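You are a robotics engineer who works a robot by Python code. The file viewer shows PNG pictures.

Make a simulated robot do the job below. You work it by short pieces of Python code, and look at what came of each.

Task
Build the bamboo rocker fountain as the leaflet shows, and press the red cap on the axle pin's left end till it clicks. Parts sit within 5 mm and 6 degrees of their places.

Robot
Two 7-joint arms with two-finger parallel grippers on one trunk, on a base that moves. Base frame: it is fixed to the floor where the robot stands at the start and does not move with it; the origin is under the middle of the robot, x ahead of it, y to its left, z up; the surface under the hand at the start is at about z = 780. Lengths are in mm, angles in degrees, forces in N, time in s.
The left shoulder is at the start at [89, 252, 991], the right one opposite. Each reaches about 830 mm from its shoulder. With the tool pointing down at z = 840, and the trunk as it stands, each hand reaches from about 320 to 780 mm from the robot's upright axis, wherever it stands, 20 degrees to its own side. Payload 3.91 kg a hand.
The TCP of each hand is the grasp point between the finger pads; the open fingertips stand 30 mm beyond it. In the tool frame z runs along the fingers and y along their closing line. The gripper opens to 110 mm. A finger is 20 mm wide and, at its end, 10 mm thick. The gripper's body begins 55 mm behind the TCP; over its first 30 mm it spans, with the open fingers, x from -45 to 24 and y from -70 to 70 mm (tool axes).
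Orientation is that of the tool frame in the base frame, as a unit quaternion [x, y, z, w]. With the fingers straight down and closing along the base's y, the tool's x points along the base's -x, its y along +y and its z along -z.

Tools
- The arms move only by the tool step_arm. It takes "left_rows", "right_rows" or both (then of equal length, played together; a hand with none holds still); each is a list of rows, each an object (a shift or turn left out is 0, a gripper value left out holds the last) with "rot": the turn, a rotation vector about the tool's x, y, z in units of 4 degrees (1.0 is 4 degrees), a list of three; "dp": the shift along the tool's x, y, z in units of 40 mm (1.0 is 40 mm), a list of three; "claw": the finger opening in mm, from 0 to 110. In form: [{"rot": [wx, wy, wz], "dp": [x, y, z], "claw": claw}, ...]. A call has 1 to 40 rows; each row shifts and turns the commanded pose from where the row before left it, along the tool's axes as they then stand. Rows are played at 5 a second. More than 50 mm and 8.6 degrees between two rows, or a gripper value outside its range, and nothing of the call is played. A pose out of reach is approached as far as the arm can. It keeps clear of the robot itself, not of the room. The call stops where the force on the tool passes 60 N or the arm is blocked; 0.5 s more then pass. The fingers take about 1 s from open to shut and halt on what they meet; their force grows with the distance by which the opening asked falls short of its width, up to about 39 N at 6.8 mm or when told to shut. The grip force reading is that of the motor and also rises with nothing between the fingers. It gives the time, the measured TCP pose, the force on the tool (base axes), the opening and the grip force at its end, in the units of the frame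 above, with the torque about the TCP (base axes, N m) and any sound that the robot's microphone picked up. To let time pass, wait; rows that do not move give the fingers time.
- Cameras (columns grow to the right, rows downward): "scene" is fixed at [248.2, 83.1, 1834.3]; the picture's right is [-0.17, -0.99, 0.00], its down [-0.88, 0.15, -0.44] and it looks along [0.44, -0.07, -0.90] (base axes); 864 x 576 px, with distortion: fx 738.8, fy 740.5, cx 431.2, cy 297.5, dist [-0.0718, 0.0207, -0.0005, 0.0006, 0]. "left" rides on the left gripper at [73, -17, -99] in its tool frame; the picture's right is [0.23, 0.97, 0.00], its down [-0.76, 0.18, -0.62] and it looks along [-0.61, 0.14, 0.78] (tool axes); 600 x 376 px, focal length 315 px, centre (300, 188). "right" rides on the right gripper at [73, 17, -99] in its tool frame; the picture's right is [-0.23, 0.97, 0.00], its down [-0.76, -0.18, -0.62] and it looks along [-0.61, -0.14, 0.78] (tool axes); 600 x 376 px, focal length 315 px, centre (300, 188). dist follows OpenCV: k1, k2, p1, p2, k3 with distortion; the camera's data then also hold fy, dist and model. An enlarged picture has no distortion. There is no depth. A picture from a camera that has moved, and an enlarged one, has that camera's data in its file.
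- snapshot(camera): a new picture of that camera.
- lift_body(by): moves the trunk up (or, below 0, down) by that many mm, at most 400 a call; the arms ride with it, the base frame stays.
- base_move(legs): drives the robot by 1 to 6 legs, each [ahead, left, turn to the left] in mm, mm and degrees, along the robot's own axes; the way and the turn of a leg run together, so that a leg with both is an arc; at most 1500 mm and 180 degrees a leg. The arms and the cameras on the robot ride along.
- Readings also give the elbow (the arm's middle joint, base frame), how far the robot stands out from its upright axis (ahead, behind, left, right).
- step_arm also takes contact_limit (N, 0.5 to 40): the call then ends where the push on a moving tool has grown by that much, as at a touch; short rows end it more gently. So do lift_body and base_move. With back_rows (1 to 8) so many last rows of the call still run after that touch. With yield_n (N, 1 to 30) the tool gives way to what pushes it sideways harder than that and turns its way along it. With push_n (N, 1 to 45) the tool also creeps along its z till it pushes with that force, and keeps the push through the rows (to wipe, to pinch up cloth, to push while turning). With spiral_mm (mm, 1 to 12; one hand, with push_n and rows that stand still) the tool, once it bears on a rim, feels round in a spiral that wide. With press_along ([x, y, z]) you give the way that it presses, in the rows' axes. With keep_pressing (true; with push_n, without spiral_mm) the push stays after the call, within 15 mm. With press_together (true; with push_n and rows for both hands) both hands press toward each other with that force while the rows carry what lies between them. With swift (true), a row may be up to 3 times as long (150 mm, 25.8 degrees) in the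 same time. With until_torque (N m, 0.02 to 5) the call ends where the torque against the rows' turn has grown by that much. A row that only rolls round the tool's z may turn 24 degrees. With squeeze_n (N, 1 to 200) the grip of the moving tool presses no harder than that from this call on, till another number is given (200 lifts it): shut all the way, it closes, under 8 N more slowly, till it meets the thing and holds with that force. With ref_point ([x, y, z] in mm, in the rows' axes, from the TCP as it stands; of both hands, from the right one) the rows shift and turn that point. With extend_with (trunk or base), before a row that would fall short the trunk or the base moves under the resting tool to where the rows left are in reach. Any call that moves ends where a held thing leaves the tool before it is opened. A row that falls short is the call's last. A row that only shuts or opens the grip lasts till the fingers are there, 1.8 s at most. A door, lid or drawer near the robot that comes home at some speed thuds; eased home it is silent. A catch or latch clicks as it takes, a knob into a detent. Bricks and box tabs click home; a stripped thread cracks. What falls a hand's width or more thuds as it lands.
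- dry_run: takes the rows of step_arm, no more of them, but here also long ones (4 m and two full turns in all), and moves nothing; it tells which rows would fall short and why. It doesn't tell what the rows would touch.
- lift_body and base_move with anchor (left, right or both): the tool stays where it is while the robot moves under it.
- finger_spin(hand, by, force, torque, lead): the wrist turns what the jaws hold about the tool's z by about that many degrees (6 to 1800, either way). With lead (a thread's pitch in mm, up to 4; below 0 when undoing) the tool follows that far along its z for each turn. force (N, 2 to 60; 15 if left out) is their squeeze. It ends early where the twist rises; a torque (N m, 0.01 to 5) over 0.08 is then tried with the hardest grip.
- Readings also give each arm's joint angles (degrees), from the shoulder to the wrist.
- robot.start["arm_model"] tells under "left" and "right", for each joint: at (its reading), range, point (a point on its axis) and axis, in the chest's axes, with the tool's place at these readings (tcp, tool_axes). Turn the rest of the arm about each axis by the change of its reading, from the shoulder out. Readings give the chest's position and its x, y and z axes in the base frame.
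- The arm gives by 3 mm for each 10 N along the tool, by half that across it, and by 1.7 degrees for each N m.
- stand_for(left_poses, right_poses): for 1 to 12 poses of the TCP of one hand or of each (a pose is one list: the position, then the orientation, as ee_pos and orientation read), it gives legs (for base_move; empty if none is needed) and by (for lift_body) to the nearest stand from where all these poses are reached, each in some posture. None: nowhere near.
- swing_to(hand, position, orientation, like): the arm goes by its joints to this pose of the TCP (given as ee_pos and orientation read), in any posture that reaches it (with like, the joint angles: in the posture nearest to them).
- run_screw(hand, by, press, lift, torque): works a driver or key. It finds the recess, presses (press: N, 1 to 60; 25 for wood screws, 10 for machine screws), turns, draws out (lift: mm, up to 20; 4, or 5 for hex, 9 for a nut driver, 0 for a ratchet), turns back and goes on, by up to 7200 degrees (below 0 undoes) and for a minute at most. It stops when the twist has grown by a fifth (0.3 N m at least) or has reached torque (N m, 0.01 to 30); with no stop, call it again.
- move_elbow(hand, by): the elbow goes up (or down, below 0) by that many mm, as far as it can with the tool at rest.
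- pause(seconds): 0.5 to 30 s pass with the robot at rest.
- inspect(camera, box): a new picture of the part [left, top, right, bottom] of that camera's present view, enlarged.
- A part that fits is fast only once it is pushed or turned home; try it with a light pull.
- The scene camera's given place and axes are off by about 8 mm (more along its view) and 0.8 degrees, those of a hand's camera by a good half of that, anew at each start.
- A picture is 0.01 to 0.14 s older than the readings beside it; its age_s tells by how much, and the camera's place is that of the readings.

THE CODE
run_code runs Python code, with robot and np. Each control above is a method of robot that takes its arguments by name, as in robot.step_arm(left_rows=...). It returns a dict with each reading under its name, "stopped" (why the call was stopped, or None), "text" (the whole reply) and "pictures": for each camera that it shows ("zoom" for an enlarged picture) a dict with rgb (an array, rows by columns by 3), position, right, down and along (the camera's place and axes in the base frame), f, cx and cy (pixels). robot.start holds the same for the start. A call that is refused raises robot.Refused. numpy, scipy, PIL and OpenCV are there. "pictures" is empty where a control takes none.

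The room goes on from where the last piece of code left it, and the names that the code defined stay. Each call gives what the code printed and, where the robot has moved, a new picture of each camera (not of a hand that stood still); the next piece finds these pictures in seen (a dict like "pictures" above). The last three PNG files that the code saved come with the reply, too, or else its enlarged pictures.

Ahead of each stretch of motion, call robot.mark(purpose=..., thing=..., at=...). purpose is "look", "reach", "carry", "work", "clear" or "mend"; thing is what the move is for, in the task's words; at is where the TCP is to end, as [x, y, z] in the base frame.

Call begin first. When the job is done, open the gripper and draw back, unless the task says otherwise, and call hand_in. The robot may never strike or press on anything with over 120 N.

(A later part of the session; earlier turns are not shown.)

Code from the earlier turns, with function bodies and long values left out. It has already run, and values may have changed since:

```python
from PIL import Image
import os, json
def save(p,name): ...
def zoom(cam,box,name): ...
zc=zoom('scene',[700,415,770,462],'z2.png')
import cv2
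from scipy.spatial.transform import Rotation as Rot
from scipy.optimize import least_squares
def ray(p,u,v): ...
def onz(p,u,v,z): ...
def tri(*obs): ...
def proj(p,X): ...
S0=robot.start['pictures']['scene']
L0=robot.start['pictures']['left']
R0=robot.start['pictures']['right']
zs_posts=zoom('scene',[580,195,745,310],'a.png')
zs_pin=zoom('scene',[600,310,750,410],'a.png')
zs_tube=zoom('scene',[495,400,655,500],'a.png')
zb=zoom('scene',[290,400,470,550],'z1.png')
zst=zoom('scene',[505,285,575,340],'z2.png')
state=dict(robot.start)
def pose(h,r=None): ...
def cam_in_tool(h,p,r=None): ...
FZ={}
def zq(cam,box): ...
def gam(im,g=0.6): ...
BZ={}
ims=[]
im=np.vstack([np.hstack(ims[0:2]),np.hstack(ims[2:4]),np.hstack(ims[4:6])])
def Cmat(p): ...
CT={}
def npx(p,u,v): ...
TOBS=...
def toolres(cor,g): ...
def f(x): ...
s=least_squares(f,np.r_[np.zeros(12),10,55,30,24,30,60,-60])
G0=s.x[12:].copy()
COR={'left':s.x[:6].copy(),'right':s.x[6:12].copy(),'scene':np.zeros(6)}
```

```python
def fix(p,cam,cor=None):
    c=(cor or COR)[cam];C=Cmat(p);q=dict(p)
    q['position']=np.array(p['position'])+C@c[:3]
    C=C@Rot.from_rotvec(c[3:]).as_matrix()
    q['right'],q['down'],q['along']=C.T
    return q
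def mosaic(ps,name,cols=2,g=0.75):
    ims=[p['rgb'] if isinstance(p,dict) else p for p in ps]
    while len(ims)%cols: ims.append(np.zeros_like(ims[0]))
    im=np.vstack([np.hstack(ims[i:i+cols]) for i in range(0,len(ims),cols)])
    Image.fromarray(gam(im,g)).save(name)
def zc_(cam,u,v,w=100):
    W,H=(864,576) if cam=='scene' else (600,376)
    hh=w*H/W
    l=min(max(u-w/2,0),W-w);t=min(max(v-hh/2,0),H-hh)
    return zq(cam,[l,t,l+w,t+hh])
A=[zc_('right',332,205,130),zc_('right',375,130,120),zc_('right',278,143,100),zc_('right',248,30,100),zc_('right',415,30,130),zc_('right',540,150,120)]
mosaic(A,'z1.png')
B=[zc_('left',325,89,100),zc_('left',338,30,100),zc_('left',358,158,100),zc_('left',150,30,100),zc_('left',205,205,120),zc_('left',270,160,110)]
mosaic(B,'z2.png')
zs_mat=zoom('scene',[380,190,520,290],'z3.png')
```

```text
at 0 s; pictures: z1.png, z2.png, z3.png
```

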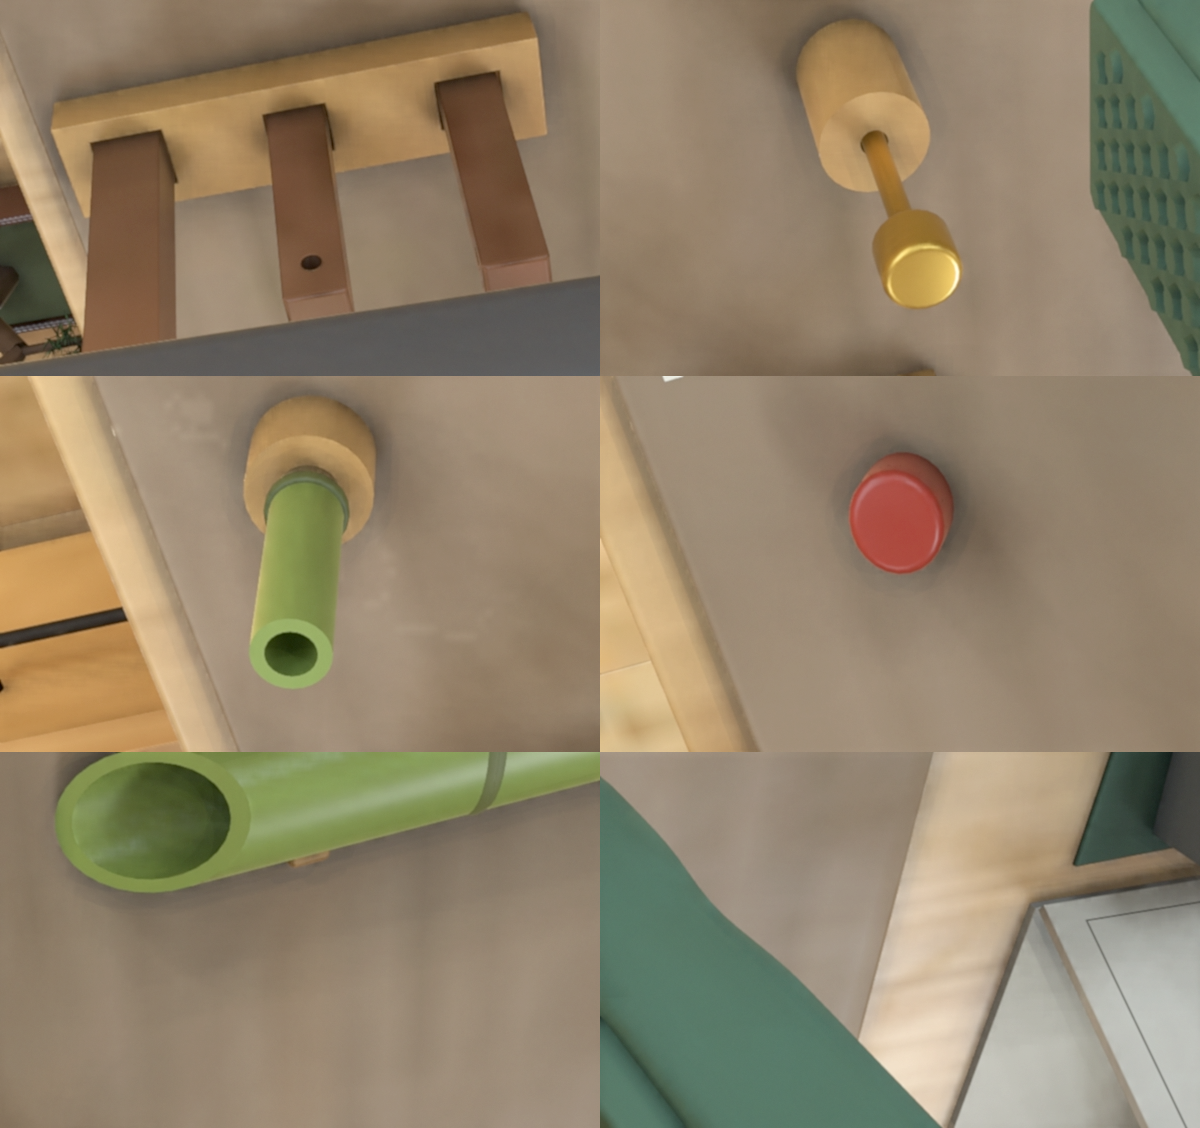

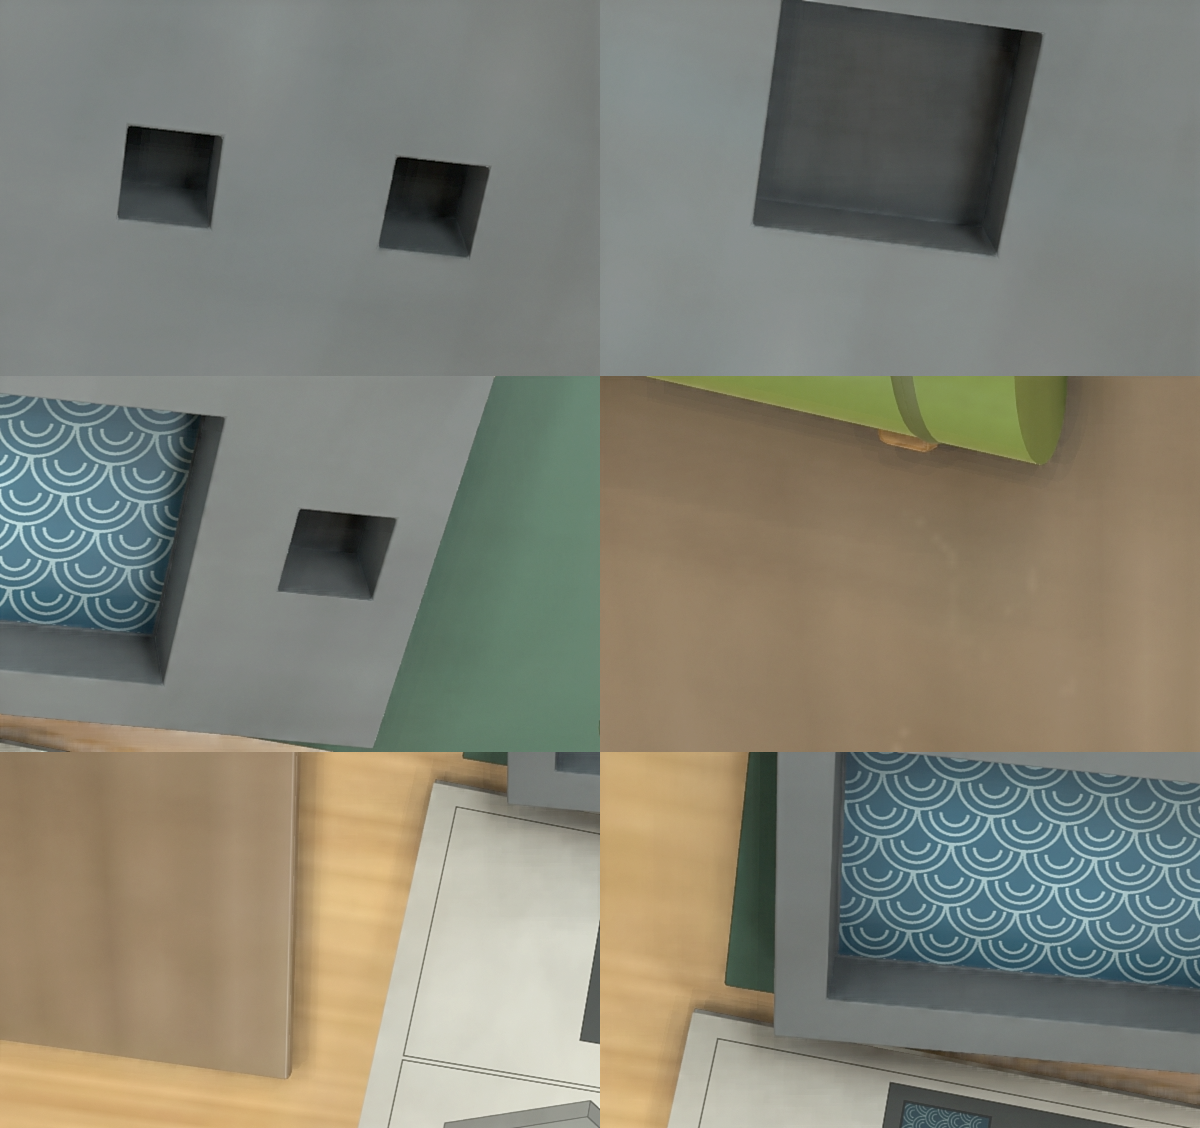

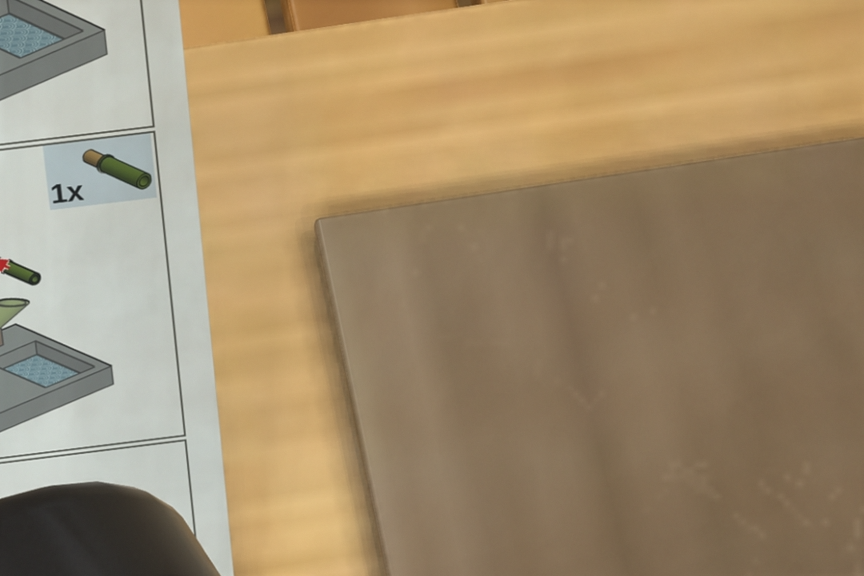

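```python
OBS=[]
def add(cam,p,sig=2.0,**pts):
    for n,uv in pts.items(): OBS.append((cam,p,n,npx(p,*uv),p['f']/sig))
add('scene',zs_posts,rkFL=(100,523),rkBL=(63,402),rkFR=(623,438),rAFL=(134,486),rAFR=(202,474),rBFL=(320,456),rBFR=(387,444),rTFL=(500,433),rTFR=(580,420),AFL=(199,344),AFR=(266,333),BFL=(399,312),BFR=(464,302),Bh=(419,330))
add('right',A[0],rkFL=(537,38),rkBL=(547,134),rkFR=(52,131),rAFL=(500,71),rAFR=(435,84),rBFL=(326,104),rBFR=(263,116),rTFL=(162,130),rTFR=(91,144),Bh=(311,262),AFL=(549,256),AFR=(482,267),BFL=(350,289),BFR=(284,299))
add('scene',zs_pin,pin=(244,157),pinh=(180,257),spout=(684,118));add('right',A[1],pin=(322,276),pinh=(274,142));add('right',A[2],spout=(291,277))
add('scene',zc,5,cap=(410,268));add('right',A[3],cap=(297,146))
add('scene',zs_tube,mouth=(715,218));add('right',A[4],mouth=(152,68))
add('right',A[5],gm=(474,113),lf=(487,168));add('left',B[5],gm=(125,233),lf=(117,287))
add('left',B[0],sRnr=(128,125),sRnl=(223,135),sRfl=(212,228),sRfr=(118,218));add('left',B[1],stfl=(398,254),stfr=(152,225))
add('scene',zb,sRfl=(403,103),sRfr=(458,90),sRnr=(469,141),sRnl=(415,156),stfl=(329,320),stfr=(464,284))
add('left',B[4],mat=(290,326),lf2=(403,304));add('scene',zs_mat,mat=(317,220),lf2=(186,435))
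LEVEL=[['sRnr','sRnl','sRfl','sRfr','stfl','stfr'],['rkFL','rkBL','rkFR','rAFL','rAFR','rBFL','rBFR','rTFL','rTFR'],['AFL','AFR','BFL','BFR']]
PTS={}
def ba(extra=None,verbose=True,psig=(0.4,0.0007)):
    global COR,G0
    cnt={}
    for o in OBS: cnt.setdefault(o[2],[]).append(o)
    names=[n for n in cnt]
    keys=sorted({(o[0],)+tuple(np.round(o[1]['position'],0)) for o in OBS if o[0]!='scene'})
    for n in names:
        if n not in PTS:
            ob=[(fix(o[1],o[0]),o[3][0]*o[1]['f']+o[1]['cx'],o[3][1]*o[1]['f']+o[1]['cy']) for o in cnt[n]]
            PTS[n]=tri(*ob)[0] if len(ob)>1 else onz(*ob[0],810)
    cams=['left','right','scene']
    ci=np.array([cams.index(o[0]) for o in OBS]);pi=np.array([names.index(o[2]) for o in OBS])
    ki=np.array([keys.index((o[0],)+tuple(np.round(o[1]['position'],0))) if o[0]!='scene' else len(keys) for o in OBS])
    Cs=np.array([Cmat(o[1]) for o in OBS]);Ps=np.array([o[1]['position'] for o in OBS]);U=np.array([o[3] for o in OBS]);W=np.array([o[4] for o in OBS])
    nk=len(keys)
    def f(x,ret=False):
        c=x[:18].reshape(3,6);g=x[18:25];k=np.vstack([x[25:25+6*nk].reshape(nk,6),np.zeros(6)]);X=x[25+6*nk:].reshape(-1,3)
        cc=c[ci]+k[ki]
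        Y=np.einsum('nji,nj->ni',Cs,X[pi]-Ps)-cc[:,:3]
        Y=Rot.from_rotvec(cc[:,3:]).inv().apply(Y)
        e=(Y[:,:2]/Y[:,2:]-U)*W[:,None]
        if ret: return e
        r=list(e.ravel())+toolres({'left':c[0],'right':c[1]},g)
        r+=list((c[:2]/[4,4,12,.008,.008,.008]).ravel())+list(c[2]/[8,8,24,.014,.014,.014])
        r+=list((k[:-1]/([psig[0]]*3+[psig[1]]*3)).ravel())
        D=dict(zip(names,X))
        for L in LEVEL:
            z=np.array([D[n][2] for n in L if n in D])
            if len(z): r+=list((z-z.mean())/0.2)
        if extra: r+=list(extra(D))
        return np.array(r)
    x0=np.r_[COR['left'],COR['right'],COR['scene'],G0,np.zeros(6*nk),np.concatenate([PTS[n] for n in names])]
    s=least_squares(f,x0,x_scale='jac',loss='soft_l1',f_scale=2)
    for i,cn in enumerate(cams): COR[cn]=s.x[6*i:6*i+6].copy()
    G0=s.x[18:25].copy()
    X=s.x[25+6*nk:].reshape(-1,3)
    sd=np.sqrt(np.diag(np.linalg.pinv(s.jac.T@s.jac,rcond=1e-14)))
    for n,x in zip(names,X): PTS[n]=x
    e=f(s.x,True)
    if verbose:
        for i,cn in enumerate(cams): print(cn,COR[cn][:3],np.degrees(COR[cn][3:]),'sd',sd[6*i:6*i+3],np.degrees(sd[6*i+3:6*i+6]))
        print('g',G0,'rms',np.sqrt((e**2).mean()))
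        for o,ee in zip(OBS,e):
            if np.abs(ee).max()>2: print('  outlier',o[0],o[2],ee)
        if verbose>1:
            for k,kk in zip(keys,s.x[25:25+6*nk].reshape(nk,6)): print(k[0],np.array(k[1:]),kk[:3],np.degrees(kk[3:]))
    return dict(zip(names,sd[25+6*nk:].reshape(-1,3)))
sd=ba()
for n in PTS: print(n,PTS[n],sd[n])
```

```text
left [ 2.81 -3.38 18.65] [0.05 0.02 0.28] sd [0.23 0.67 0.83] [0.26 0.1  0.07]
right [3.76 1.32 1.45] [-0.26 -0.05 -0.37] sd [0.32 0.75 0.92] [0.27 0.11 0.06]
scene [-1.56 -3.55 22.2 ] [ 0.3  -0.61 -0.62] sd [4.89 4.73 2.88] [0.3  0.26 0.11]
g [  9.58  55.06  29.96  22.93  24.83  45.2  -62.79] rms 0.20826556154284245
rkFL [ 723.7  -243.57  800.32] [1.95 0.84 2.5 ]
rkBL [ 766.92 -242.77  800.33] [2.14 0.88 2.51]
rkFR [ 726.99 -412.87  800.32] [1.99 1.31 2.51]
rAFL [ 734.68 -257.03  800.34] [2.   0.87 2.51]
rAFR [ 735.45 -279.13  800.34] [2.   0.92 2.51]
rBFL [ 735.84 -317.11  800.34] [2.01 1.02 2.51]
rBFR [ 736.56 -339.18  800.33] [2.02 1.08 2.51]
rTFL [ 734.85 -375.17  800.33] [2.02 1.19 2.51]
rTFR [ 735.45 -401.29  800.34] [2.03 1.27 2.51]
AFL [ 735.75 -258.52  888.34] [1.75 0.81 2.08]
AFR [ 736.11 -278.39  888.35] [1.76 0.84 2.08]
BFL [ 736.77 -318.18  888.36] [1.79 0.93 2.08]
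BFR [ 736.95 -338.06  888.34] [1.8  0.97 2.08]
Bh [ 737.21 -328.63  874.18] [2.04 1.02 2.55]
pin [ 615.34 -260.79  894.35] [1.51 0.67 2.03]
pinh [ 615.36 -260.61  830.11] [1.64 0.73 2.31]
spout [ 617.53 -380.54  870.91] [1.82 1.12 2.68]
cap [ 480.98 -380.62  801.95] [1.51 1.19 3.92]
mouth [ 505.14 -231.78  802.35] [1.49 0.65 2.27]
gm [734.45  39.98 778.11] [2.2  0.95 2.61]
lf [747.34  40.5  788.9 ] [2.22 0.95 2.61]
sRnr [556.76 100.42 807.26] [2.71 0.96 6.52]
sRnl [554.29 120.72 807.26] [2.67 1.17 6.52]
sRfl [574.84 123.26 807.27] [2.93 1.21 6.51]
sRfr [577.08 102.53 807.27] [2.97 1.   6.52]
stfl [499.35 158.65 807.27] [2.03 1.59 6.51]
stfr [505.05 109.29 807.27] [2.09 1.01 6.52]
mat [903.93 -10.78 779.53] [3.89 0.99 4.67]
lf2 [795.5   39.58 859.33] [2.75 0.88 3.4 ]
at 0 s; pictures: none, as the robot has not moved
```

```python
def onplane(p,u,v,P,n):
    o,d=ray(p,u,v);n=np.array(n,float);return o+d*((np.array(P)-o)@n)/(d@n)
F=lambda p,c='scene':fix(p,c)
pp=F(zs_posts)
ex=np.array([np.cos(np.radians(1.15)),np.sin(np.radians(1.15)),0])
print('rack bottom',onplane(pp,94,545,PTS['rkFL'],ex))
T=onplane(pp,695,128,PTS['rTFL']+ex,ex);print('tall top FL',T)
for uv in [(778,116),(747,44),(664,57)]: print('  ',onz(pp,*uv,T[2]))
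print('tall hole',onplane(pp,712,159,T,ex),onplane(pp,686,166,T,ex),onplane(pp,739,152,T,ex))
print('B hole',onplane(pp,408,333,PTS['BFL'],ex),onplane(pp,431,327,PTS['BFL'],ex))
print('A hole',onplane(pp,180,337,PTS['AFL'],[-ex[1],ex[0],0]))
for uv in [(181,286),(246,276),(378,255),(443,245)]: print('  back',onz(pp,*uv,888.3))
pt=F(zs_tube)
print('tube');
for uv in [(35,275),(60,398),(400,335),(433,204),(462,328),(112,259),(138,387),(690,161),(742,278),(778,238)]: print(uv,onz(pt,*uv,802.3))
ps=F(zst)
print('stone')
for z in (812,818):
  for uv in [(283,175),(440,100),(570,315),(400,405)]: print(uv,onz(ps,*uv,z))
for uv in [(238,290),(370,497),(535,440)]: print(uv,onz(ps,*uv,785))
pq=F(zs_pin);print('pin head',onz(pq,207,157,892),onz(pq,280,157,892),'spout',onz(pq,650,118,871),onz(pq,719,118,871))
pc=F(zc);print('cap',onz(pc,333,260,800),onz(pc,485,280,800),onz(pc,282,290,783))
for z in (802,807):
  print(z)
  for i,uvs in ((0,[(128,125),(223,135),(212,228),(118,218)]),(0,[(396,156),(490,166),(470,257),(379,247)]),(2,[(300,133),(396,142),(373,223),(278,215)])):
    Q=np.array([onz(F(B[i],'left'),*uv,z) for uv in uvs]);print(Q.mean(0),np.linalg.norm(Q-np.roll(Q,1,0),axis=1))
  print('stone sock',[onz(F(B[1],'left'),*uv,z) for uv in [(442,33),(398,254),(152,225)]])
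  print('corners',onz(F(B[2],'left'),373,371,z),onz(F(B[5],'left'),175,282,z),onz(F(zb),150,529,z))
print(onplane(F(zb),163,543,onz(F(zb),150,529,807),[1,0,0]))
print('table edge',onz(F(S0),110,585,778),onz(F(S0),200,565,778),onz(F(S0),775,470,778),onz(F(S0),665,163,778))
```

```text
rack bottom [ 723.72 -244.69  784.42]
tall top FL [ 735.89 -377.32  974.2 ]
   [ 736.07 -400.81  974.2 ]
   [ 759.87 -400.28  974.2 ]
   [ 759.33 -376.44  974.2 ]
tall hole [ 736.13 -389.01  955.23] [ 735.99 -382.1   953.55] [ 736.27 -396.24  956.82]
B hole [ 736.92 -325.31  874.02] [ 737.05 -331.92  875.54]
A hole [ 745.71 -258.32  874.77]
  back [ 755.33 -258.22  888.3 ]
  back [ 755.64 -277.9   888.3 ]
  back [ 756.5  -318.09  888.3 ]
  back [ 756.82 -337.92  888.3 ]
tube
(35, 275) [518.18 -52.06 802.3 ]
(60, 398) [485.56 -52.12 802.3 ]
(400, 335) [ 487.96 -142.6   802.3 ]
(433, 204) [ 520.58 -159.46  802.3 ]
(462, 328) [ 487.26 -158.95  802.3 ]
(112, 259) [519.23 -72.83 802.3 ]
(138, 387) [485.24 -72.58 802.3 ]
(690, 161) [ 521.39 -229.49  802.3 ]
(742, 278) [ 488.77 -234.41  802.3 ]
(778, 238) [ 497.64 -246.68  802.3 ]
stone
(283, 175) [ 731.66 -131.49  812.  ]
(440, 100) [ 740.01 -156.58  812.  ]
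(570, 315) [ 703.31 -167.38  812.  ]
(400, 405) [ 693.22 -140.24  812.  ]
(283, 175) [ 728.85 -130.21  818.  ]
(440, 100) [ 737.15 -155.15  818.  ]
(570, 315) [ 700.67 -165.89  818.  ]
(400, 405) [ 690.64 -138.91  818.  ]
(238, 290) [ 726.8 -126.7  785. ]
(370, 497) [ 691.12 -138.72  785.  ]
(535, 440) [ 696.27 -164.47  785.  ]
pin head [ 617.51 -252.74  892.  ] [ 614.76 -270.19  892.  ] spout [ 618.71 -372.05  871.  ] [ 616.04 -388.98  871.  ]
cap [ 483.68 -372.83  800.  ] [ 478.57 -389.79  800.  ] [ 484.81 -373.16  783.  ]
802
[567.95 112.25 802.  ] [20.87 20.69 20.97 21.12]
[561.47 170.83 802.  ] [20.82 20.89 20.97 20.87]
[652.39 227.95 802.  ] [24.87 24.64 24.69 25.11]
stone sock [array([461.5 , 155.01, 802.  ]), array([500.62, 159.76, 802.  ]), array([506.5 , 109.79, 802.  ])]
corners [709.59 259.59 802.  ] [731.85  57.97 802.  ] [438.3  228.59 802.  ]
807
[566.11 111.76 807.  ] [20.62 20.43 20.71 20.86]
[559.72 169.62 807.  ] [20.57 20.63 20.71 20.62]
[649.52 226.05 807.  ] [24.57 24.34 24.38 24.8 ]
stone sock [array([460.98, 154.  , 807.  ]), array([499.61, 158.69, 807.  ]), array([505.42, 109.33, 807.  ])]
corners [706.02 257.3  807.  ] [728.01  58.15 807.  ] [437.42 227.87 807.  ]
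[437.42 228.21 775.33]
table edge [418.61 500.35 778.  ] [427.78 377.85 778.  ] [ 429.59 -435.47  778.  ] [ 973.4  -436.14  778.  ]
at 0 s; pictures: none, as the robot has not moved
```

```python
AM=robot.start['arm_model']
def Rz(a): return Rot.from_euler('z',a,degrees=True).as_matrix()
def Ry(a): return Rot.from_euler('y',a,degrees=True).as_matrix()
def Rx(a): return Rot.from_euler('x',a,degrees=True).as_matrix()
RD=np.diag([-1.,1,-1])
def ori(yaw,tilt,roll=0):
    # fingers lean from straight down by tilt toward heading yaw; roll about the tool's z
    return Rz(yaw)@Ry(-tilt)@RD@Rz(roll)
def fk(h,q,r=None,base=None):
    r=r or state;m=AM[h];Rm=np.eye(3);t=np.zeros(3);pts=[]
    for i in range(7):
        a=np.array(m['axis'][i]);p=np.array(m['point'][i]);pts.append(Rm@p+t)
        Ri=Rot.from_rotvec(a*np.radians(q[i]-m['at'][i])).as_matrix()
        t=t+Rm@(p-Ri@p);Rm=Rm@Ri
    C=np.array(r['chest axes']).T;c=np.array(r['chest position'],float)
    if base is not None: C=Rz(base[2])@C;c=Rz(base[2])@c+[base[0],base[1],0]
    return C@(Rm@m['tcp']+t)+c, C@Rm@np.array(m['tool_axes']).T, np.array(pts)@C.T+c
def ik(h,P,Rm,q0,base=None,w=0.02):
    lo,hi=np.array(AM[h]['range']).T;q0=np.clip(q0,lo+.1,hi-.1)
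    def f(q):
        p,R_,_=fk(h,q,base=base)
        return np.r_[p-P,Rot.from_matrix(R_@Rm.T).as_rotvec()*300,(q-q0)*w]
    s=least_squares(f,q0,bounds=(lo,hi))
    return s.x,np.linalg.norm(s.fun[:6])
def camtcp(h,p):
    t,C=CT[h];Rm=Cmat(p)@C.T
    return np.array(p['position'])-Rm@t,Rm
def now(h,n=1):
    ps=[camtcp(h,robot.snapshot(camera=h)['pictures'][h]) for i in range(n)]
    return np.mean([p[0] for p in ps],0),ps[-1][1]
from scipy.interpolate import CubicSpline
from scipy.spatial.transform import Slerp
def path(start,wps,v=38,w=7,blend=25,n=None,ease=True):
    # waypoints (P,R[,claw]); corners are rounded; gives poses and openings, one for each row
    Ps=[start[0]]+[np.array(x[0],float) for x in wps];Rs=[start[1]]+[x[1] for x in wps]
    cl=[start[2]]
    for x in wps: cl.append(x[2] if len(x)>2 and x[2] is not None else cl[-1])
    d=[max(np.linalg.norm(Ps[i+1]-Ps[i])/v,np.degrees(Rot.from_matrix(Rs[i].T@Rs[i+1]).magnitude())/w,1e-3) for i in range(len(wps))]
    s=np.r_[0,np.cumsum(d)];L=s[-1];sl=Slerp(s,Rot.from_matrix(Rs));Ps=np.array(Ps)
    if n is None: n=int(np.ceil(L+(2.5 if ease else 0)))
    ramp=min(2.5,n/2) if ease else 1e-6
    tt=np.linspace(0,n,n*50+1);vel=np.minimum(1,np.minimum(tt,n-tt)/ramp);cs=np.r_[0,np.cumsum((vel[1:]+vel[:-1])/2)];u=(cs/cs[-1]*L)[50::50]
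    out=[]
    for x in u:
        b=min(blend/v,x,L-x);xs=np.clip(np.linspace(x-b,x+b,9),0,L)
        out.append((np.array([np.interp(xs,s,Ps[:,k]).mean() for k in range(3)]),sl(xs).mean().as_matrix(),float(np.interp(x,s,cl))))
    return out
def rows(start,poses,claw=True):
    P,Rm=start[0],start[1];out=[];c0=start[2]
    for p,r_,c in poses:
        row={'dp':(Rm.T@(p-P)/40).tolist(),'rot':(np.degrees(Rot.from_matrix(Rm.T@r_).as_rotvec())/4).tolist()}
        if claw and abs(c-c0)>1e-6: row['claw']=round(c,1)
        c0=c;out.append(row);P,Rm=p,r_
    return out
for h in ('left','right'):
    print(fk(h,state[h+'_joint angles'])[0],pose(h)[0],now(h)[0])
def chain(h,seq,base=None,q=None):
    q=np.array(state[h+'_joint angles']) if q is None else q
    for n,P,Rm in seq:
        p0,R0_,_=fk(h,q,base=base)
        for p,r_,c in path((p0,R0_,0),[(P,Rm)],v=80,w=20,ease=False): q,e=ik(h,p,r_,q,base)
        print(h,n,np.round(q),'err',round(e,1),'elbow',np.round(fk(h,q,base=base)[2][3]))
    return q
def gp(P,Rm,g): return np.array(P,float)-Rm@np.array(g,float)
Rh=lambda yaw,down: ori(yaw,90-down,180)   # camera on top
seq=[('A',gp([746,-268,872],ori(1,15),[0,0,10]),ori(1,15)),('sL',gp([559,169,875],ori(6,15),[0,0,10]),ori(6,15)),
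('B',gp([746,-328,872],ori(1,48),[0,0,12]),ori(1,48)),('sR',gp([565,111,875],ori(96,48),[0,0,12]),ori(96,48)),
('stone',gp([714,-150,808],ori(14,15),[0,0,22]),ori(14,15)),('stS',gp([483,131,820],ori(96,15),[0,0,22]),ori(96,15)),
('pin',gp([615,-261,886],ori(0,20),[0,0,20]),ori(0,20)),('pin0',gp([580,-20,878],Rh(96,20),[0,0,20]),Rh(96,20)),('pin1',gp([568,90,878],Rh(96,20),[0,0,20]),Rh(96,20))]
chain('right',seq)
seq=[('park',[540,350,930],ori(-84,20)),('tube',[503,-100,815],ori(-89,0)),('tubeP',[520,136,880],ori(6,20)),('cap',[535,260,878],Rh(-84,0))]
chain('left',seq)
```

```text
[ 484.59   85.09 1126.65] [ 483.7   84.8 1127.6] [ 483.7    85.01 1127.06]
[ 489.77 -324.24 1092.8 ] [ 487.9 -326.  1093. ] [ 487.89 -324.88 1093.63]
right A [-47. 147.  90.  63.  86. -80.  29.] err 28.7 elbow [ 384. -408. 1026.]
right sL [-46. 147.  90. 116.  81. -65.  78.] err 236.7 elbow [ 383. -408. 1032.]
right B [-47. 131.  83.  85.  61. -51.  47.] err 0.0 elbow [ 329. -485. 1015.]
right sR [-53. 147.  90. 102. 116. -41. -36.] err 99.1 elbow [ 386. -408.  994.]
right stone [-52. 147.  90.  80.  82. -74.  34.] err 51.0 elbow [ 386. -408. 1000.]
right stS [-51. 147.  90. 117.  94. -61. -12.] err 161.1 elbow [ 386. -408. 1003.]
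right pin [-39. 132.  86.  99.  85. -82.  51.] err 0.0 elbow [ 328. -480. 1051.]
right pin0 [-65. 144. 100.  85. 143. -52. 110.] err 0.0 elbow [ 372. -424.  941.]
right pin1 [-59. 147.  90.  96. 144. -33. 115.] err 51.7 elbow [ 385. -408.  964.]
left park [ 104.   50.  -32.  121.  -80.  115. -172.] err 190.9 elbow [312. 495. 930.]
left tube [ 131.   -1.  -93.   89.  -90.   86. -172.] err 56.5 elbow [ 421.  213. 1016.]
left tubeP [137.  36. -90. 116. -99.  90. -95.] err 0.0 elbow [ 371.  426. 1045.]
left cap [ 95.  68. -68.  94.  -8.  60. -98.] err 0.0 elbow [226. 549. 920.]
at 0 s; pictures: none, as the robot has not moved
```

```python
rng=np.random.default_rng(0)
def allik(h,P,Rm,base=None,n=30):
    lo,hi=np.array(AM[h]['range']).T;out=[]
    for i in range(n):
        q0=rng.uniform(lo,hi)
        def f(q):
            p,R_,_=fk(h,q,base=base)
            return np.r_[p-P,Rot.from_matrix(R_@Rm.T).as_rotvec()*300,((q-(lo+hi)/2)/((hi-lo)/2))**3*0.5]
        s=least_squares(f,q0,bounds=(lo,hi),max_nfev=60)
        if np.linalg.norm(s.fun[:6])<1 and not any(np.abs(s.x-o).max()<25 for o in out): out.append(s.x)
    return out
import time;t0=time.time()
for n,P,Rm in [('A',gp([746,-268,872],ori(1,15),[0,0,10]),ori(1,15)),('sL',gp([559,169,875],ori(6,15),[0,0,10]),ori(6,15)),
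('B',gp([746,-328,872],ori(1,48),[0,0,12]),ori(1,48)),('sR',gp([565,111,875],ori(96,48),[0,0,12]),ori(96,48)),('pin1',gp([568,90,878],Rh(96,20),[0,0,20]),Rh(96,20))]:
    for q in allik('right',P,Rm,n=14): print(n,np.round(q),np.round(fk('right',q)[2][3]))
for n,P,Rm in [('park',[540,350,930],ori(-84,20)),('tube',[503,-100,815],ori(-89,0)),('tubeP',[520,136,880],ori(6,20)),('cap',[535,260,878],Rh(-84,0))]:
    for q in allik('left',np.array(P),Rm,n=14): print(n,np.round(q),np.round(fk('left',q)[2][3]))
print(time.time()-t0)
st=now('right')+(110,)
RA=ori(1,15)
ps=path(st,[([700,-268,990],RA),(gp([746,-268,872],RA,[0,0,10]),RA),([730,-268,990],RA),([559,169,990],ori(6,15)),([559,169,880],ori(6,15))])
print(len(ps));print(robot.dry_run(right_rows=rows(st,ps))['text'])
```

```text
A [ 142.  -20.  113.   48. -106.  -74.  -27.] [ 404. -165. 1068.]
A [ 132.   25.  -87.   48.  -96.   84. -157.] [ 403. -364. 1024.]
A [128.  24. -77.  48.  77. -87.  22.] [ 405. -362. 1009.]
sL [135. -18. -88.  56.  84. -89.  68.] [ 394. -122. 1041.]
sL [ 137.  -18.  -91.   56.  -93.   87. -112.] [ 393. -122. 1050.]
B [-47. 131.  83.  85.  61. -51.  47.] [ 329. -485. 1014.]
B [-24. 139.  45.  85.  73. -33.  58.] [ 330. -455. 1103.]
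B [108.  46. -59.  85.  49. -66.  35.] [ 333. -472.  928.]
B [ 119.   49.  -76.   85. -125.   59. -139.] [ 331. -483.  966.]
B [ 139.   49. -106.   85. -116.   47. -130.] [ 328. -482. 1034.]
sR [127.  14. -87.  78. 119. -53. -41.] [ 421. -302.  995.]
sR [102.   4. -48.  78. -97.  81. 145.] [ 403. -250.  873.]
sR [126.  14. -86.  78. -63.  54. 140.] [ 421. -301.  990.]
sR [101.   2. -45.  78.  80. -83. -36.] [ 400. -243.  867.]
pin1 [ 88.   5. -33.  83.  89. -76. 133.] [ 367. -264.  804.]
pin1 [ 97.  15. -51.  83. -75.  61. -48.] [ 386. -315.  848.]
pin1 [ 147.   14. -131.   83. -147.  -40.   67.] [ 404. -310. 1090.]
park [ 120.   61.  -61.   93.  104. -101.  -49.] [275. 530. 985.]
park [159. -21. 115.  93.  70.  95.  34.] [ 366.  159. 1155.]
park [133.  63. -80.  93. -70.  94. 129.] [ 264.  536. 1018.]
park [ -3. 126.  37.  93. 135. -73. -65.] [ 241.  511. 1139.]
park [  3. 132.  26.  93. -37.  68. 109.] [ 240.  492. 1168.]
tube [130.  -4. -92.  76.  94. -89.  -9.] [ 419.  197. 1011.]
tube [123.  -5. -84.  76. -94.  96. 171.] [419. 196. 977.]
tube [ 148.   -9. -116.   76.  -59.   69.  165.] [ 396.  173. 1100.]
tubeP [137.  36. -91. 116. -99.  90. -95.] [ 370.  426. 1046.]
tubeP [-29. 145.  74. 116.  87. -78.  87.] [ 357.  418. 1104.]
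tubeP [136.  36. -89. 116.  80. -91.  85.] [ 372.  426. 1039.]
cap [ -34.  118.   42.   94.   25.   63. -124.] [ 261.  537. 1029.]
cap [ 61.  39.  -4.  94. 126. -79. 116.] [227. 459. 767.]
cap [ 66.  53. -23.  94. -37.  68. -76.] [218. 512. 824.]
cap [ -26.  123.   29.   94. -146.  -67.   49.] [ 275.  523. 1057.]
8.17877721786499
31
right hand would fall short: row 7, 8, 9, 10, 11, 12, 13, 14, 15, 16, 17, 18, 19, 20, 21, 22, 23, 24, 25, 26, 27 (row 7: joint 2 at its end (1 is at the shoulder); short by 6.0 mm and 0.0 degrees; no clear posture reaches the last pose from here; it does with the base 71.0 mm ahead and 71.0 to the left; it does with the tool turned by [14.0, 2.0, 4.0] degrees about the base axes; with extend_with the robot looks for a place from which the rows are in reach)
at 0 s; pictures: scene
```

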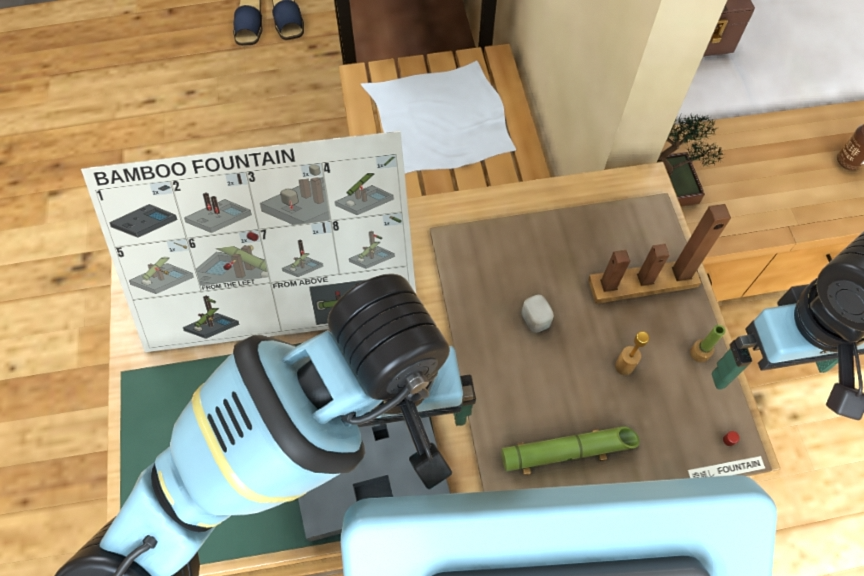

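```python
def pl(P,Rm): return [float(x) for x in P]+Rot.from_matrix(Rm).as_quat().tolist()
def sf(h,n,P,Rm):
    r=robot.stand_for(**{h+'_poses':[pl(P,Rm)]});print(h,n,r['text'][:200].replace('\n',' | '))
for t in (12,20):
  for n,P,y in (('A',[746,-268,872],1),('A up',[746,-268,915],1),('sR',[565,111,875],6),('sR up',[565,111,930],6),('sL',[559,169,875],6)):
    sf('right',n+str(t),gp(P,ori(y,t),[0,0,10]),ori(y,t))
for n,P,y in (('B',[746,-328,872],1),('sR',[565,111,875],96),('sL',[559,169,875],96),('T',[748,-389,958],1),('sT',[649,225,960],96)):
    sf('right',n+'48',gp(P,ori(y,48),[0,0,12]),ori(y,48))
sf('right','stone',gp([714,-150,808],ori(14,15),[0,0,22]),ori(14,15));sf('right','stS',gp([483,131,820],ori(96,15),[0,0,22]),ori(96,15))
for d in (0,20,30):
    sf('right','pin1',gp([568,90,878],Rh(96,d),[0,0,20]),Rh(96,d))
    sf('right','spout',gp([654,185,958],Rh(96,d),[0,0,15]),Rh(96,d))
for t in (0,20): sf('left','tube',[503,-100,815],ori(-89,t))
for t in (0,20,35): sf('left','cap',gp([481,-381,795],ori(-70,t),[0,0,24]),ori(-70,t))
```

```text
right A12 legs: [[75.0, 0.0, 0.0], [0.0, 0.0, 15.0]] | by: 0.0
right A up12 legs: [[75.0, 0.0, 0.0], [0.0, 0.0, 15.0]] | by: 0.0
right sR12 legs: [[75.0, 0.0, 0.0]] | by: 0.0
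right sR up12 legs: [[0.0, 0.0, 15.0]] | by: 0.0
right sL12 legs: [[75.0, 75.0, 0.0]] | by: 0.0
right A20 legs: [[75.0, 0.0, 0.0]] | by: 0.0
right A up20 legs: [[75.0, 0.0, 0.0]] | by: 0.0
right sR20 legs: [[75.0, 0.0, 0.0]] | by: 0.0
right sR up20 legs: [[0.0, 0.0, 15.0]] | by: 0.0
right sL20 legs: [[75.0, 75.0, 0.0]] | by: 0.0
right B48 legs: [] | by: 0.0
right sR48 legs: [[0.0, 75.0, 0.0]] | by: 0.0
right sL48 legs: [[75.0, 0.0, 0.0]] | by: 0.0
right T48 legs: [[75.0, 0.0, 0.0]] | by: 0.0
right sT48 legs: [[75.0, 75.0, 0.0], [0.0, 0.0, 15.0]] | by: 0.0
right stone legs: [[75.0, 0.0, 0.0]] | by: 0.0
right stS legs: [] | by: 0.0
right pin1 legs: [] | by: -100.0
right spout legs: [[75.0, 75.0, 0.0]] | by: -100.0
right pin1 legs: [] | by: -100.0
right spout legs: [[75.0, 0.0, 0.0], [0.0, 0.0, 15.0]] | by: 0.0
right pin1 legs: [] | by: -100.0
right spout legs: [[75.0, 0.0, 0.0], [0.0, 0.0, 15.0]] | by: 0.0
left tube legs: [[0.0, -75.0, 0.0]] | by: 0.0
left tube legs: [] | by: 0.0
left cap legs: [[75.0, -225.0, 0.0]] | by: 0.0
left cap legs: [[75.0, -150.0, 0.0]] | by: 0.0
left cap legs: [[0.0, -150.0, 0.0]] | by: 0.0
at 0 s; pictures: scene
```

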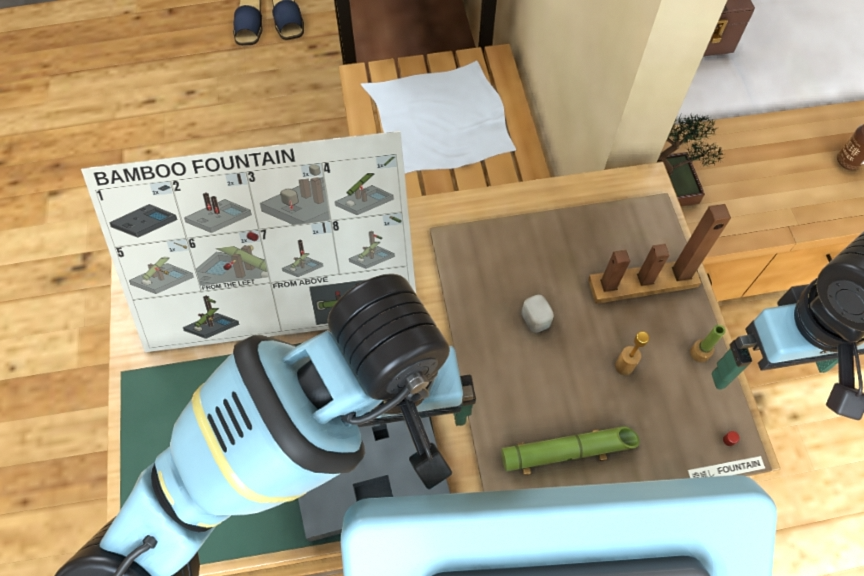

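```python
for x in (780,850,920,1000): sf('right','far%d'%x,[x,-268,880],ori(0,0))
RP=[pl(gp([746,-268,872],ori(1,15),[0,0,10]),ori(1,15)),pl(gp([565,111,875],ori(6,15),[0,0,10]),ori(6,15)),pl(gp([746,-328,872],ori(1,48),[0,0,12]),ori(1,48)),pl(gp([559,169,875],ori(96,48),[0,0,12]),ori(96,48)),
pl(gp([714,-150,808],ori(14,15),[0,0,22]),ori(14,15)),pl(gp([483,131,820],ori(96,15),[0,0,22]),ori(96,15))]
print(robot.stand_for(right_poses=RP)['text'])
RP2=RP+[pl(gp([559,169,875],ori(6,15),[0,0,10]),ori(6,15))]
print(robot.stand_for(right_poses=RP2)['text'])
RP3=RP+[pl(gp([568,90,878],Rh(96,20),[0,0,20]),Rh(96,20))]
print(robot.stand_for(right_poses=RP3,left_poses=[pl([503,-100,815],ori(-89,15))])['text'])
print(robot.stand_for(right_poses=[pl(gp([748,-389,958],ori(1,48),[0,0,12]),ori(1,48)),pl(gp([649,225,960],ori(96,48),[0,0,12]),ori(96,48))])['text'])
```

```text
right far780 legs: [[75.0, 0.0, 0.0], [0.0, 0.0, 30.0]] | by: 0.0
right far850 legs: [[75.0, -150.0, 0.0], [0.0, 0.0, 60.0]] | by: 0.0
right far920 legs: [[75.0, -150.0, 0.0], [0.0, 0.0, 60.0]] | by: 0.0
right far1000 legs: [[450.0, -750.0, 0.0], [0.0, 0.0, 90.0]] | by: 0.0
legs: [[75.0, 0.0, 0.0]]
by: 0.0
legs: [[75.0, 75.0, 0.0]]
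by: 0.0
legs: [[75.0, 0.0, 0.0]]
by: 0.0
legs: [[75.0, 75.0, 0.0], [0.0, 0.0, 15.0]]
by: 0.0
at 0 s; pictures: scene
```

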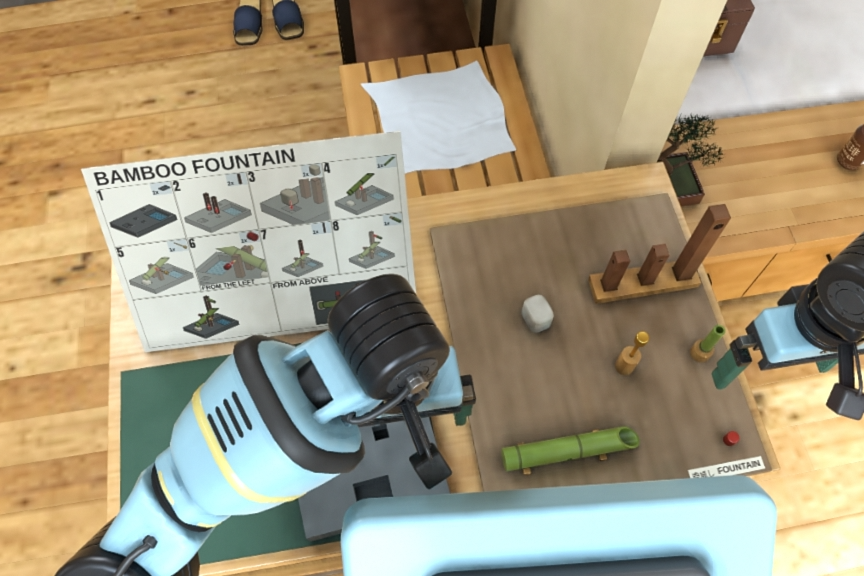

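```python
def ok(h,P,Rm,b):
    Q=Rz(-b[2]);P2=Q@(np.array(P,float)-[b[0],b[1],0])
    r=robot.stand_for(**{h+'_poses':[pl(P2,Q@Rm)]})
    return r.get('legs')==[] and r.get('by')==0
TP={'A':('right',gp([746,-268,872],ori(1,10),[0,0,10]),ori(1,10)),'sL10':('right',gp([559,169,875],ori(6,10),[0,0,10]),ori(6,10)),'sR10':('right',gp([565,111,875],ori(6,10),[0,0,10]),ori(6,10)),
'B':('right',gp([746,-328,872],ori(1,48),[0,0,12]),ori(1,48)),'sR48':('right',gp([565,111,875],ori(96,48),[0,0,12]),ori(96,48)),
'stone':('right',gp([714,-150,808],ori(14,10),[0,0,22]),ori(14,10)),'pin20':('right',gp([568,90,878],Rh(96,20),[0,0,20]),Rh(96,20)),'pin0':('right',gp([568,90,878],Rh(96,0),[0,0,20]),Rh(96,0)),
'T':('right',gp([748,-389,990],ori(1,40),[0,0,12]),ori(1,40)),'sT':('right',gp([649,225,990],ori(96,40),[0,0,12]),ori(96,40)),'spout':('right',gp([654,185,958],Rh(96,20),[0,0,15]),Rh(96,20)),
'tube0':('left',[503,-100,815],ori(-89,0)),'tube20':('left',[503,-100,815],ori(-89,20)),'tubeP':('left',[520,136,880],ori(6,35))}
for b in [(75,0,0),(75,40,0),(75,75,0),(75,0,10),(75,40,8)]:
    print(b,'not ok:',[n for n,(h,P,Rm) in TP.items() if not ok(h,P,Rm,b)])
```

```text
(75, 0, 0) not ok: ['A', 'sL10', 'sR10', 'stone', 'sT', 'spout']
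(75, 40, 0) not ok: ['A', 'sL10', 'sT', 'spout']
(75, 75, 0) not ok: ['A', 'sR10', 'T', 'sT', 'spout', 'tube0']
(75, 0, 10) not ok: ['sR10', 'sT', 'spout', 'tube0']
(75, 40, 8) not ok: ['A', 'sL10', 'sR10', 'sT', 'tube0']
at 0 s; pictures: scene
```

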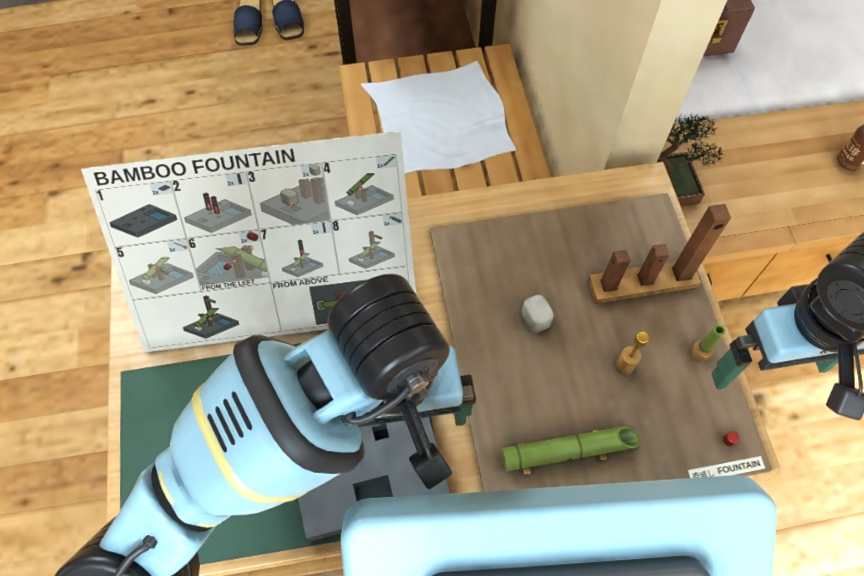

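```python
def dr(h,P,Rm,b=(0,0,0)):
    Q=Rz(-b[2]);P2=Q@(np.array(P,float)-[b[0],b[1],0])
    st=pose(h)+(110,)
    ps=path(st,[(P2,Q@Rm)],v=150,w=30,ease=False)
    return robot.dry_run(**{h+'_rows':rows(st,ps)})['text']
for n,(h,P,Rm) in TP.items(): print(n,dr(h,P,Rm,(70,40,0)).replace('; with extend_with the robot looks for a place from which the rows are in reach','')[:420])
```

```text
A every row is in reach
sL10 right hand would fall short: row 2, 3, 4 (row 2: joint 2 at its end (1 is at the shoulder); short by 43.0 mm and 1.0 degrees; the last pose is in reach with the trunk moved by 50.0 mm)
sR10 right hand would fall short: row 2, 3 (row 2: joint 2 at its end (1 is at the shoulder); short by 82.0 mm and 2.0 degrees; another posture of the arm reaches the last pose)
B every row is in reach
sR48 right hand would fall short: row 4 (row 4: joint 2 at its end (1 is at the shoulder); short by 67.0 mm and 16.0 degrees; another posture of the arm reaches the last pose)
stone every row is in reach
pin20 every row is in reach
pin0 right hand would fall short: row 4 (row 4: joint 1, 5 at its end (1 is at the shoulder); short by 25.0 mm and 8.0 degrees; another posture of the arm reaches the last pose)
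T every row is in reach
sT right hand would fall short: row 2, 3, 4 (row 2: joint 2 at its end (1 is at the shoulder); short by 37.0 mm and 7.0 degrees; another posture of the arm reaches the last pose)
spout right hand would fall short: row 2, 3, 4 (row 2: joint 2 at its end (1 is at the shoulder); short by 41.0 mm and 9.0 degrees; another posture of the arm reaches the last pose)
tube0 left hand would fall short: row 3 (row 3: joint 7 at its end (1 is at the shoulder); short by 21.0 mm and 5.0 degrees; another posture of the arm reaches the last pose)
tube20 left hand would fall short: row 4 (row 4: joint 7 at its end (1 is at the shoulder); short by 9.0 mm and 2.0 degrees; another posture of the arm reaches the last pose)
tubeP every row is in reach
at 0 s; pictures: scene
```

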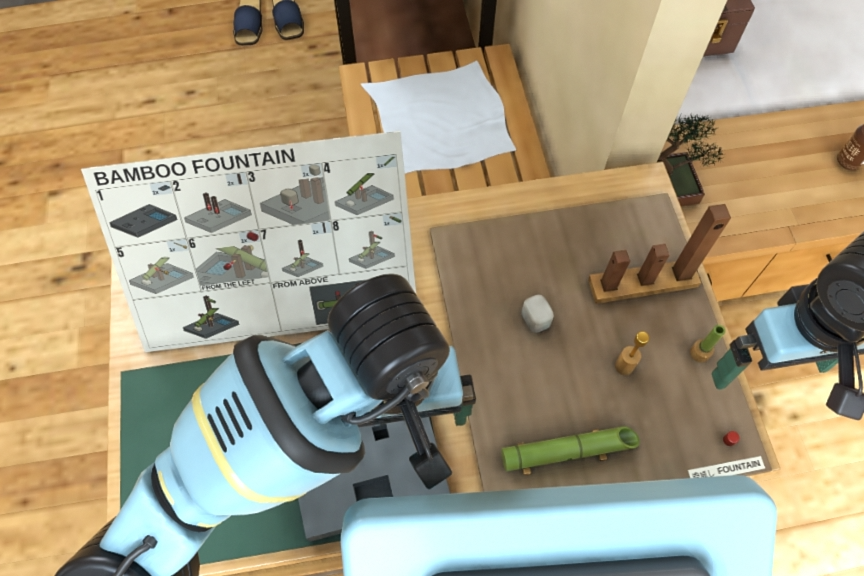

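```python
RA=ori(1.15,15)
gA=np.array([745.7,-268.3,873.0])
PA=gp(gA,RA,[0,0,10])
pre=PA+np.array([-35,0,100])
q1,e=ik('right',pre,RA,np.array([135,25,-87,55,80,-90,25.]));print(pre,q1,e)
q0=np.array(state['right_joint angles'])
for a in np.linspace(0,1,11):
    p,R_,J=fk('right',q0+(q1-q0)*a);print(np.round(p),R_[:,2],np.round(J[3]))
stL=now('left')+(110,)
for P,Rm in (([535,350,930],Rh(-84,10)),([470,340,960],Rh(-65,20)),([450,345,960],ori(-45,15))):
    psL=path(stL,[([480,250,1080],Slerp([0,1],Rot.from_matrix([stL[1],Rm]))(0.45).as_matrix()),(P,Rm)])
    print(len(psL),robot.dry_run(left_rows=rows(stL,psL))['text'][:300]);chain('left',[('p',P,Rm)])
```

```text
[ 708.11 -268.35  982.66] [140.01  27.91 -82.49  55.09  85.4  -94.95  25.82] 0.0007158452118524751
[ 490. -324. 1093.] [-0.  0. -1.] [ 218. -456. 1223.]
[ 471. -443. 1110.] [ 0.14  0.07 -0.99] [ 158. -506. 1197.]
[ 442. -541. 1089.] [ 0.24  0.15 -0.96] [ 115. -546. 1148.]
[ 426. -605. 1033.] [ 0.3   0.25 -0.92] [  97. -572. 1087.]
[ 436. -627.  962.] [ 0.32  0.35 -0.88] [ 107. -584. 1024.]
[ 473. -608.  898.] [ 0.29  0.45 -0.84] [ 143. -581.  971.]
[ 529. -556.  856.] [ 0.23  0.51 -0.83] [ 199. -564.  940.]
[ 590. -484.  846.] [ 0.16  0.5  -0.85] [ 262. -533.  936.]
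[ 643. -405.  867.] [ 0.12  0.41 -0.9 ] [ 322. -491.  959.]
[ 683. -331.  913.] [ 0.15  0.24 -0.96] [ 367. -439. 1006.]
[ 708. -268.  983.] [ 0.26  0.01 -0.97] [ 389. -381. 1068.]
20 every row is in reach
left p [117.  74. -83.  85. -12.  73. -89.] err 0.0 elbow [208. 564. 976.]
21 every row is in reach
left p [131.  94. -89. 115. -30.  50. -63.] err 0.0 elbow [ 99. 586. 992.]
12 left hand would fall short: row 12 (row 12: joint 6, 7 at its end (1 is at the shoulder); short by 7.0 mm and 1.0 degrees; another posture of the arm reaches the last pose; with extend_with the robot looks for a place from which the rows are in reach)
left p [ 101.   63.  -27.  119.  -83.  115. -172.] err 8.7 elbow [249. 542. 944.]
at 0 s; pictures: scene
```

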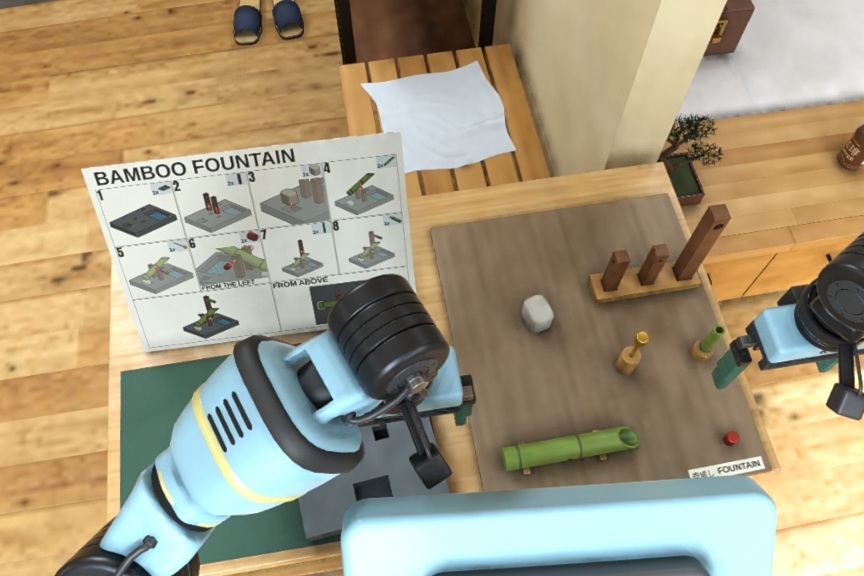

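```python
def upd(r):
    global state
    state={**state,**{k:v for k,v in r.items() if k!='pictures'}}
    return r
def rep(r,hs=('left','right')):
    upd(r);print('stopped:',r.get('stopped'),'t',r.get('time'))
    for h in hs:
        print(h,r[h+'_ee_pos'],'F',r[h+'_wrist_force'],'T',r[h+'_ft_torque'],'w',r[h+'_grip_width'],r[h+'_grip_force'],'q',r[h+'_joint angles'],'el',r[h+'_elbow'])
    known=('time','left_','right_','trunk','stands','chest','robot x')
    for l in r['text'].split('\n'):
        if not l.startswith(known): print('  |',l)
Psw=np.array([610,-268,1080.])
q1,e=ik('right',Psw,RA,np.array([145,35,-90,60,85,-95,30.]));print(q1,e)
robot.mark(purpose='reach',thing='first short post',at=PA.tolist())
r=robot.swing_to(hand='right',position=Psw.tolist(),orientation=Rot.from_matrix(RA).as_quat().tolist(),like=q1.tolist())
rep(r);print(r['text'])
```

```text
[ 152.78   37.59  -84.01   75.13   95.95 -104.73   37.73] 0.0031649861566480845
Traceback (most recent call last):
  File "code21", line 16, in <module>
    r=robot.swing_to(hand='right',position=Psw.tolist(),orientation=Rot.from_matrix(RA).as_quat().tolist(),like=q1.tolist())
Refused: it found no way there; nothing moved
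at 0 s; pictures: scene
```

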